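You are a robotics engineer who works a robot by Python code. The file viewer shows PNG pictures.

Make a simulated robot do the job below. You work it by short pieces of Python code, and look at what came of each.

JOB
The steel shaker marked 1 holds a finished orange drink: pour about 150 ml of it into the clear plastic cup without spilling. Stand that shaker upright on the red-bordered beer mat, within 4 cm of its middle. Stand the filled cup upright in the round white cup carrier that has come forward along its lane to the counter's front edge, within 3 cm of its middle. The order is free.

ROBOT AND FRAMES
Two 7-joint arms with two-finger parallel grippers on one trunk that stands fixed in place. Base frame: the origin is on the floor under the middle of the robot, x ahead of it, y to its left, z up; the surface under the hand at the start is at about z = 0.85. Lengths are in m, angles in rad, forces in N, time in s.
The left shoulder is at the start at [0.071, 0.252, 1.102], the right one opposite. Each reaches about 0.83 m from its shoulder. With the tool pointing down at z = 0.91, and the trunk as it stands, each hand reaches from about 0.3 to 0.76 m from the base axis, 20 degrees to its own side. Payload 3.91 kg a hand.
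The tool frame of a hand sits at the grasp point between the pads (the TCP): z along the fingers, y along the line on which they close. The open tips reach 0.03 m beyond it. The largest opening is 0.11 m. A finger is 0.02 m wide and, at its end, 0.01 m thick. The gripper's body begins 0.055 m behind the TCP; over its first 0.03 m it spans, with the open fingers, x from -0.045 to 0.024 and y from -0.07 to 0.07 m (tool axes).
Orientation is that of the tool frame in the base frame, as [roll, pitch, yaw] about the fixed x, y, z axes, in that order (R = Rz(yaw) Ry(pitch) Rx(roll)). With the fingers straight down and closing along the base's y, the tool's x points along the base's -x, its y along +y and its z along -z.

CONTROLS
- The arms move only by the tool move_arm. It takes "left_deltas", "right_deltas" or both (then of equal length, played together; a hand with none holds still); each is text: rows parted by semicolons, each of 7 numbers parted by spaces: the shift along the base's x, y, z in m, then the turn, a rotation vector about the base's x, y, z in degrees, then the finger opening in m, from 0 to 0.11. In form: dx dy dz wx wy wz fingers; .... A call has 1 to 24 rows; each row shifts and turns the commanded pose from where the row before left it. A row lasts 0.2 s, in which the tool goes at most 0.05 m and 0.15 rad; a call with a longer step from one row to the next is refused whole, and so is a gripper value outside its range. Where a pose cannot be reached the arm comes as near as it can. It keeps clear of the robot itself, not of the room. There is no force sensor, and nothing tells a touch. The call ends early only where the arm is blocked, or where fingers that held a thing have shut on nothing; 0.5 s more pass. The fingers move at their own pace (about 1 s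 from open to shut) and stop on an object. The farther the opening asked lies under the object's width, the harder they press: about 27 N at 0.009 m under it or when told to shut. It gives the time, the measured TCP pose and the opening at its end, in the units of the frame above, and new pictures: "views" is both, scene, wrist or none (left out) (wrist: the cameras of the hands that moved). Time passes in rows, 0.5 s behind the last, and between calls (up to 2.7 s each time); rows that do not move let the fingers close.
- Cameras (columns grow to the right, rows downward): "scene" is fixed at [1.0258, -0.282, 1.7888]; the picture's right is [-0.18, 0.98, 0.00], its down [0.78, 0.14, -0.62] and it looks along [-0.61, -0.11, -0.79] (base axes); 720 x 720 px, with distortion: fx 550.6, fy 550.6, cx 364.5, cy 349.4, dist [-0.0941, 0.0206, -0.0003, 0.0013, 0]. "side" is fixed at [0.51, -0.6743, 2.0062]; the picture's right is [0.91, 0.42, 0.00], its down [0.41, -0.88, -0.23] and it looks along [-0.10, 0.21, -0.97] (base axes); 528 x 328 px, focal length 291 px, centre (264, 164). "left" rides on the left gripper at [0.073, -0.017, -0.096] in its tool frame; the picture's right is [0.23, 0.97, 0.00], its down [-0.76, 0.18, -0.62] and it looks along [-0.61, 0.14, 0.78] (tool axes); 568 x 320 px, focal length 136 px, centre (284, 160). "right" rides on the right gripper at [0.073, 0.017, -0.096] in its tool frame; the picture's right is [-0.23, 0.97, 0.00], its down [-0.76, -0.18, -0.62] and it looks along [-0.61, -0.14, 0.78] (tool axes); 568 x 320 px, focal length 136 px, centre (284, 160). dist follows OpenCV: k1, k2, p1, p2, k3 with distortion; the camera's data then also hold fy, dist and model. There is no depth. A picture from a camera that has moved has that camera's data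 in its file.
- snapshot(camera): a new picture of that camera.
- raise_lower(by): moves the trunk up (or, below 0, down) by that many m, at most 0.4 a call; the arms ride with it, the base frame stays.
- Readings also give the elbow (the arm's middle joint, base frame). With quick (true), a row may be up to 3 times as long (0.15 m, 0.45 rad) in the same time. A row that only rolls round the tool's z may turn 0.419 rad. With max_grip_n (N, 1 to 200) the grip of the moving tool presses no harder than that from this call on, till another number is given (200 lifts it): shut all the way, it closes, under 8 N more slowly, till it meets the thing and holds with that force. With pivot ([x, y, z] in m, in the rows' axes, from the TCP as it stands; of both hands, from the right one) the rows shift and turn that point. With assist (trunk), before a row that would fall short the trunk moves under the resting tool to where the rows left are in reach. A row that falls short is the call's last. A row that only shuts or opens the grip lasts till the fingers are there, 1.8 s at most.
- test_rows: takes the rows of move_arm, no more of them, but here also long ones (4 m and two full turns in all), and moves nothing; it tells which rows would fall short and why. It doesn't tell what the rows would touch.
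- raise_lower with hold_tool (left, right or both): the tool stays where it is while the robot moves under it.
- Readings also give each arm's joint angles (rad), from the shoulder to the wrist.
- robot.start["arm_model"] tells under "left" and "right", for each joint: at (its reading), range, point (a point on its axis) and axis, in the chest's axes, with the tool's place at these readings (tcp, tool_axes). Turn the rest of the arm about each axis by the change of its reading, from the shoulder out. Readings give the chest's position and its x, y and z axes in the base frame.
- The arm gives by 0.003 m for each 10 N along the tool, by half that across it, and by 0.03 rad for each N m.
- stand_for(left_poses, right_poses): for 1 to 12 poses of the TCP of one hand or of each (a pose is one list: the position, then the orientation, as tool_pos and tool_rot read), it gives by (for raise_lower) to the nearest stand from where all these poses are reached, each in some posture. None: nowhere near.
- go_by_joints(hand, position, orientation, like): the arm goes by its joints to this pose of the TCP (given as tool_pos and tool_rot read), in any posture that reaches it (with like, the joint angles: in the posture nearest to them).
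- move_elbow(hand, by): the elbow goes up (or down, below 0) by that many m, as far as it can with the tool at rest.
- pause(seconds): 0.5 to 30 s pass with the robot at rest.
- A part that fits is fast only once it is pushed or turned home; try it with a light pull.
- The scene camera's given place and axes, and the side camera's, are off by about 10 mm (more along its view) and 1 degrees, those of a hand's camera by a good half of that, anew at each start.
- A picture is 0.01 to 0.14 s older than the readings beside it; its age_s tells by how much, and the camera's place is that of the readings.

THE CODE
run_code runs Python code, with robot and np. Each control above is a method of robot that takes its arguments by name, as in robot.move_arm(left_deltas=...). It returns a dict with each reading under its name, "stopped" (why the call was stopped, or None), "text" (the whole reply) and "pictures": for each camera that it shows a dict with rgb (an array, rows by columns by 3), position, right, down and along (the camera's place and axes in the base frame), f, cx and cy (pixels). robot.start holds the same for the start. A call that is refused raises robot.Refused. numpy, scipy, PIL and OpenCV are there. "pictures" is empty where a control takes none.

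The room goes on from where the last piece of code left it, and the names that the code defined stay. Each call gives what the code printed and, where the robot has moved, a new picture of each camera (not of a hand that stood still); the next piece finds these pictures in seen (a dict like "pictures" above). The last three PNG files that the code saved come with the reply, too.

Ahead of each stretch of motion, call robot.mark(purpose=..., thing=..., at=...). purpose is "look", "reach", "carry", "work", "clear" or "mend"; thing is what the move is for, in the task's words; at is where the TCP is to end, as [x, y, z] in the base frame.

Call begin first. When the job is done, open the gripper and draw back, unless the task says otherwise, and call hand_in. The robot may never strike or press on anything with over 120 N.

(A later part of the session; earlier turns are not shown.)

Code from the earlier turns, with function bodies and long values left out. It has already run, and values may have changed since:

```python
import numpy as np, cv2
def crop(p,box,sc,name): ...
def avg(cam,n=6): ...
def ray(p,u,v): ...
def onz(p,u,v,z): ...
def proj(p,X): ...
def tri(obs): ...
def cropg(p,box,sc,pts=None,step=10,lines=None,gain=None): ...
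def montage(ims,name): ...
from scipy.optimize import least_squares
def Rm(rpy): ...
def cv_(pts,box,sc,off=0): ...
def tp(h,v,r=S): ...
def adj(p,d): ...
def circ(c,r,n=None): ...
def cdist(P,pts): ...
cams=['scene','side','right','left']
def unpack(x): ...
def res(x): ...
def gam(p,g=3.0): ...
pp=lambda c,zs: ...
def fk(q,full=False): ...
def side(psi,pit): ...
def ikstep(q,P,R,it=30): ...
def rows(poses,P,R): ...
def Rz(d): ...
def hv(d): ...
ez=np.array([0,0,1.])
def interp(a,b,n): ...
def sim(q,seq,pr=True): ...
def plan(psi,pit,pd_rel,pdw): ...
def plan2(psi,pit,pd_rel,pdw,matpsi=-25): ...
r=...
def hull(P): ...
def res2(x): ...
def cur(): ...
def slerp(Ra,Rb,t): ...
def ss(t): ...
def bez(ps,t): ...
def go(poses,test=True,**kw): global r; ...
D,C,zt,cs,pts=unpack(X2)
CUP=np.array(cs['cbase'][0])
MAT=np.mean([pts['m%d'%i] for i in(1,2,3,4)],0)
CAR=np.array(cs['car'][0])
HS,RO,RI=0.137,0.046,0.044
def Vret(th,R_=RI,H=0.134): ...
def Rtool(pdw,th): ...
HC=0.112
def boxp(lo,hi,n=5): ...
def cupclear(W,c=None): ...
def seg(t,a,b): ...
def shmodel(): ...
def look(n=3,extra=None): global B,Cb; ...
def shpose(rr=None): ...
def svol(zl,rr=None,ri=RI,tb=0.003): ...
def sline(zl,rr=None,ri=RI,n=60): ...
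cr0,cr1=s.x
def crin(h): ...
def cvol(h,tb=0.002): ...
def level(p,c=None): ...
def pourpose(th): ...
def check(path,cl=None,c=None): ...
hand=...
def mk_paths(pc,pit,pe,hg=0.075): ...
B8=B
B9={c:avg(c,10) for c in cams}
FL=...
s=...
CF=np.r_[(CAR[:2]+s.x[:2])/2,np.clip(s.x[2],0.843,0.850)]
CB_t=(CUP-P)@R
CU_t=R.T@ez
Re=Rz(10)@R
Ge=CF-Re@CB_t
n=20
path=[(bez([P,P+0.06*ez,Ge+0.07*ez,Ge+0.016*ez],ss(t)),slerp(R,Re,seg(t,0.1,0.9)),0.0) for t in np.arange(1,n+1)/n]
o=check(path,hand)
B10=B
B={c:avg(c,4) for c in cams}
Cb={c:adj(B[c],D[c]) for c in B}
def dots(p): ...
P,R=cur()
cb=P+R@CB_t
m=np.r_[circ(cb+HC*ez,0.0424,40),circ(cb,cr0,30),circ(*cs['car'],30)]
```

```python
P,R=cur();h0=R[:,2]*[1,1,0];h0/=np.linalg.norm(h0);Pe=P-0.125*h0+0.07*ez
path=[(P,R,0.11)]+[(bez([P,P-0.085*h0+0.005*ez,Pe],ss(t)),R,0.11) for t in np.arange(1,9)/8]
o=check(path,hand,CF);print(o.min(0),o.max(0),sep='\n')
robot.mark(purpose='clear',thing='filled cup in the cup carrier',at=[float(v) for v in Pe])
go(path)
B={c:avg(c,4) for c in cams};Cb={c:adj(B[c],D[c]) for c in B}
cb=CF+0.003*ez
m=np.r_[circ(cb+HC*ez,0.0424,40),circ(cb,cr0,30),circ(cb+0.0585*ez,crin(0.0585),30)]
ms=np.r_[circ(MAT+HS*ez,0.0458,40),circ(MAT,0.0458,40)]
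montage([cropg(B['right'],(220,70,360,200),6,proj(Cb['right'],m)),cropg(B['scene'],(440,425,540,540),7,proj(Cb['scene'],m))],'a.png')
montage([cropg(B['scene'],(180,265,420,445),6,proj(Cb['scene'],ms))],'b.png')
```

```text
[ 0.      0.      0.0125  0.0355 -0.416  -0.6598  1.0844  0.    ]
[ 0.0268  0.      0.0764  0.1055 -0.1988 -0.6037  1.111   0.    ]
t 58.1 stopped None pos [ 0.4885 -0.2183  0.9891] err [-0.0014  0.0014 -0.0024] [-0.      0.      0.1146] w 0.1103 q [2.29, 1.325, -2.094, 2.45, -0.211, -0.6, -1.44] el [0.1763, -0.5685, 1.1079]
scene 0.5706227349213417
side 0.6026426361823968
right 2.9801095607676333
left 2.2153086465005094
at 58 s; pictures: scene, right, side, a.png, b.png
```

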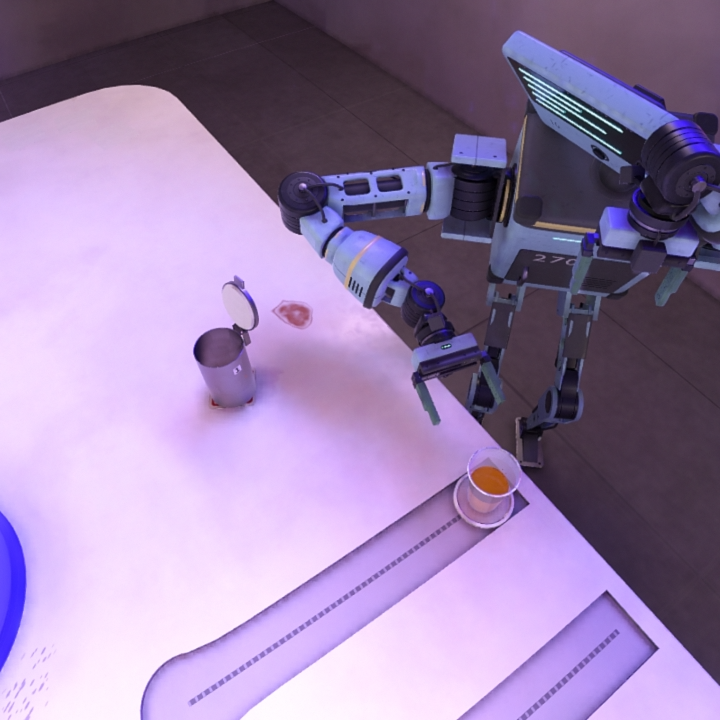

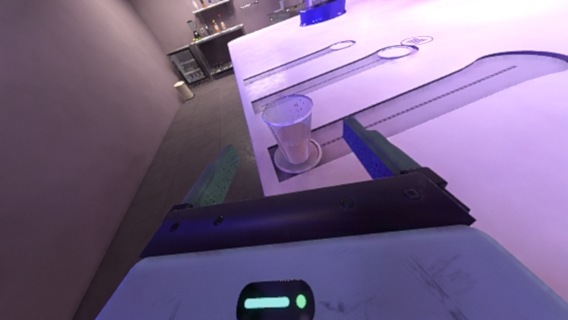

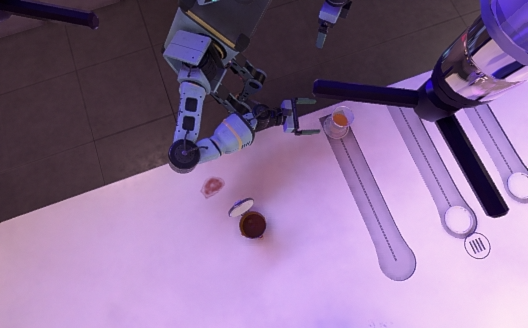

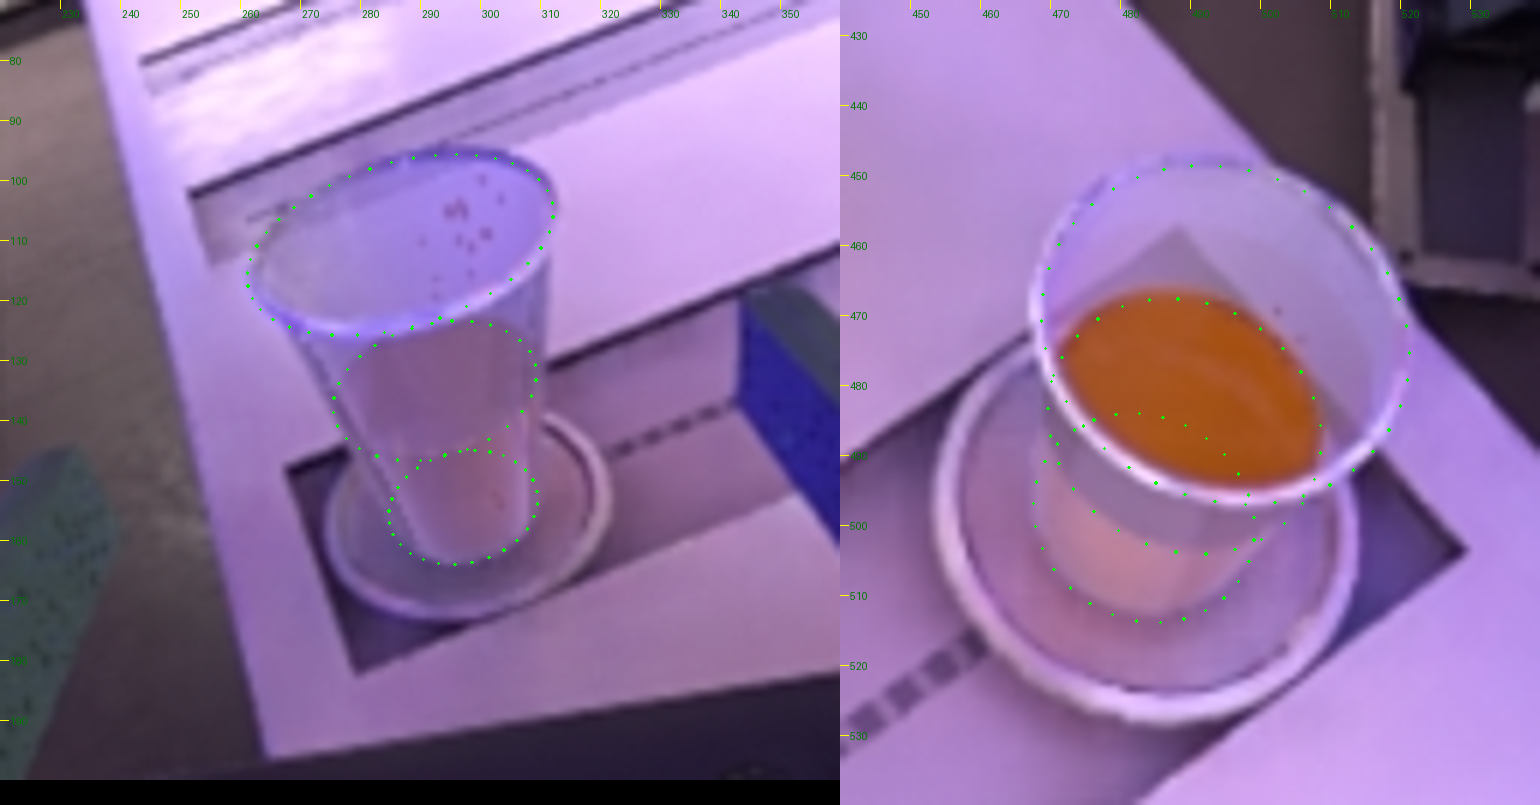

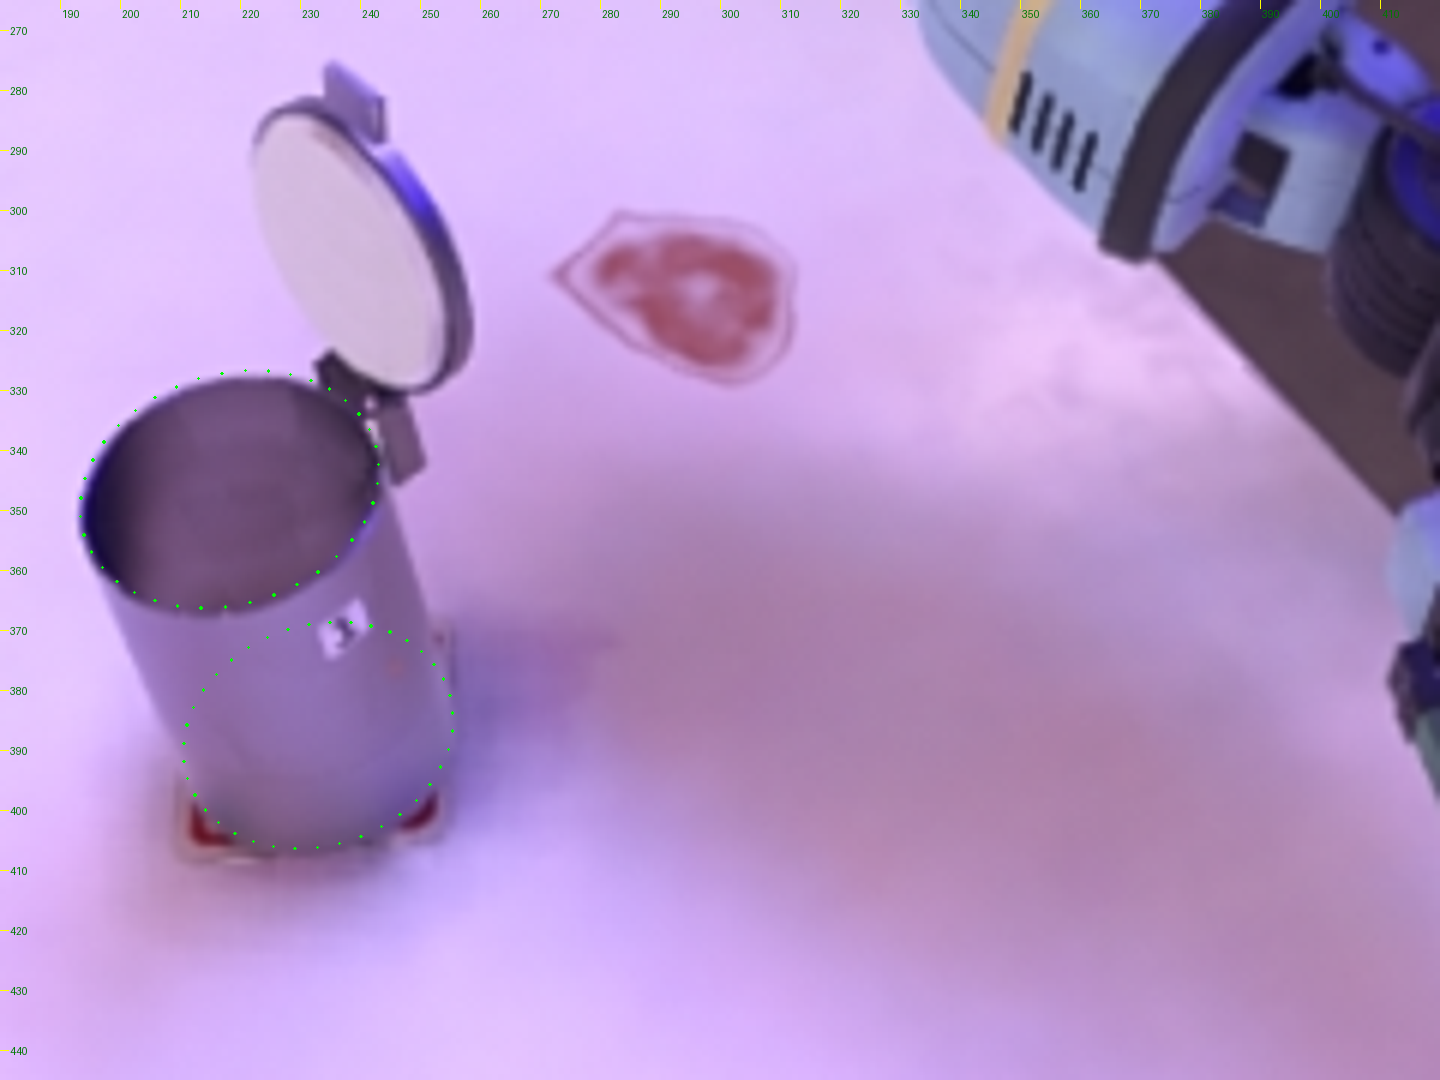

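Request:
hand_in()

```text
Handed in.
```

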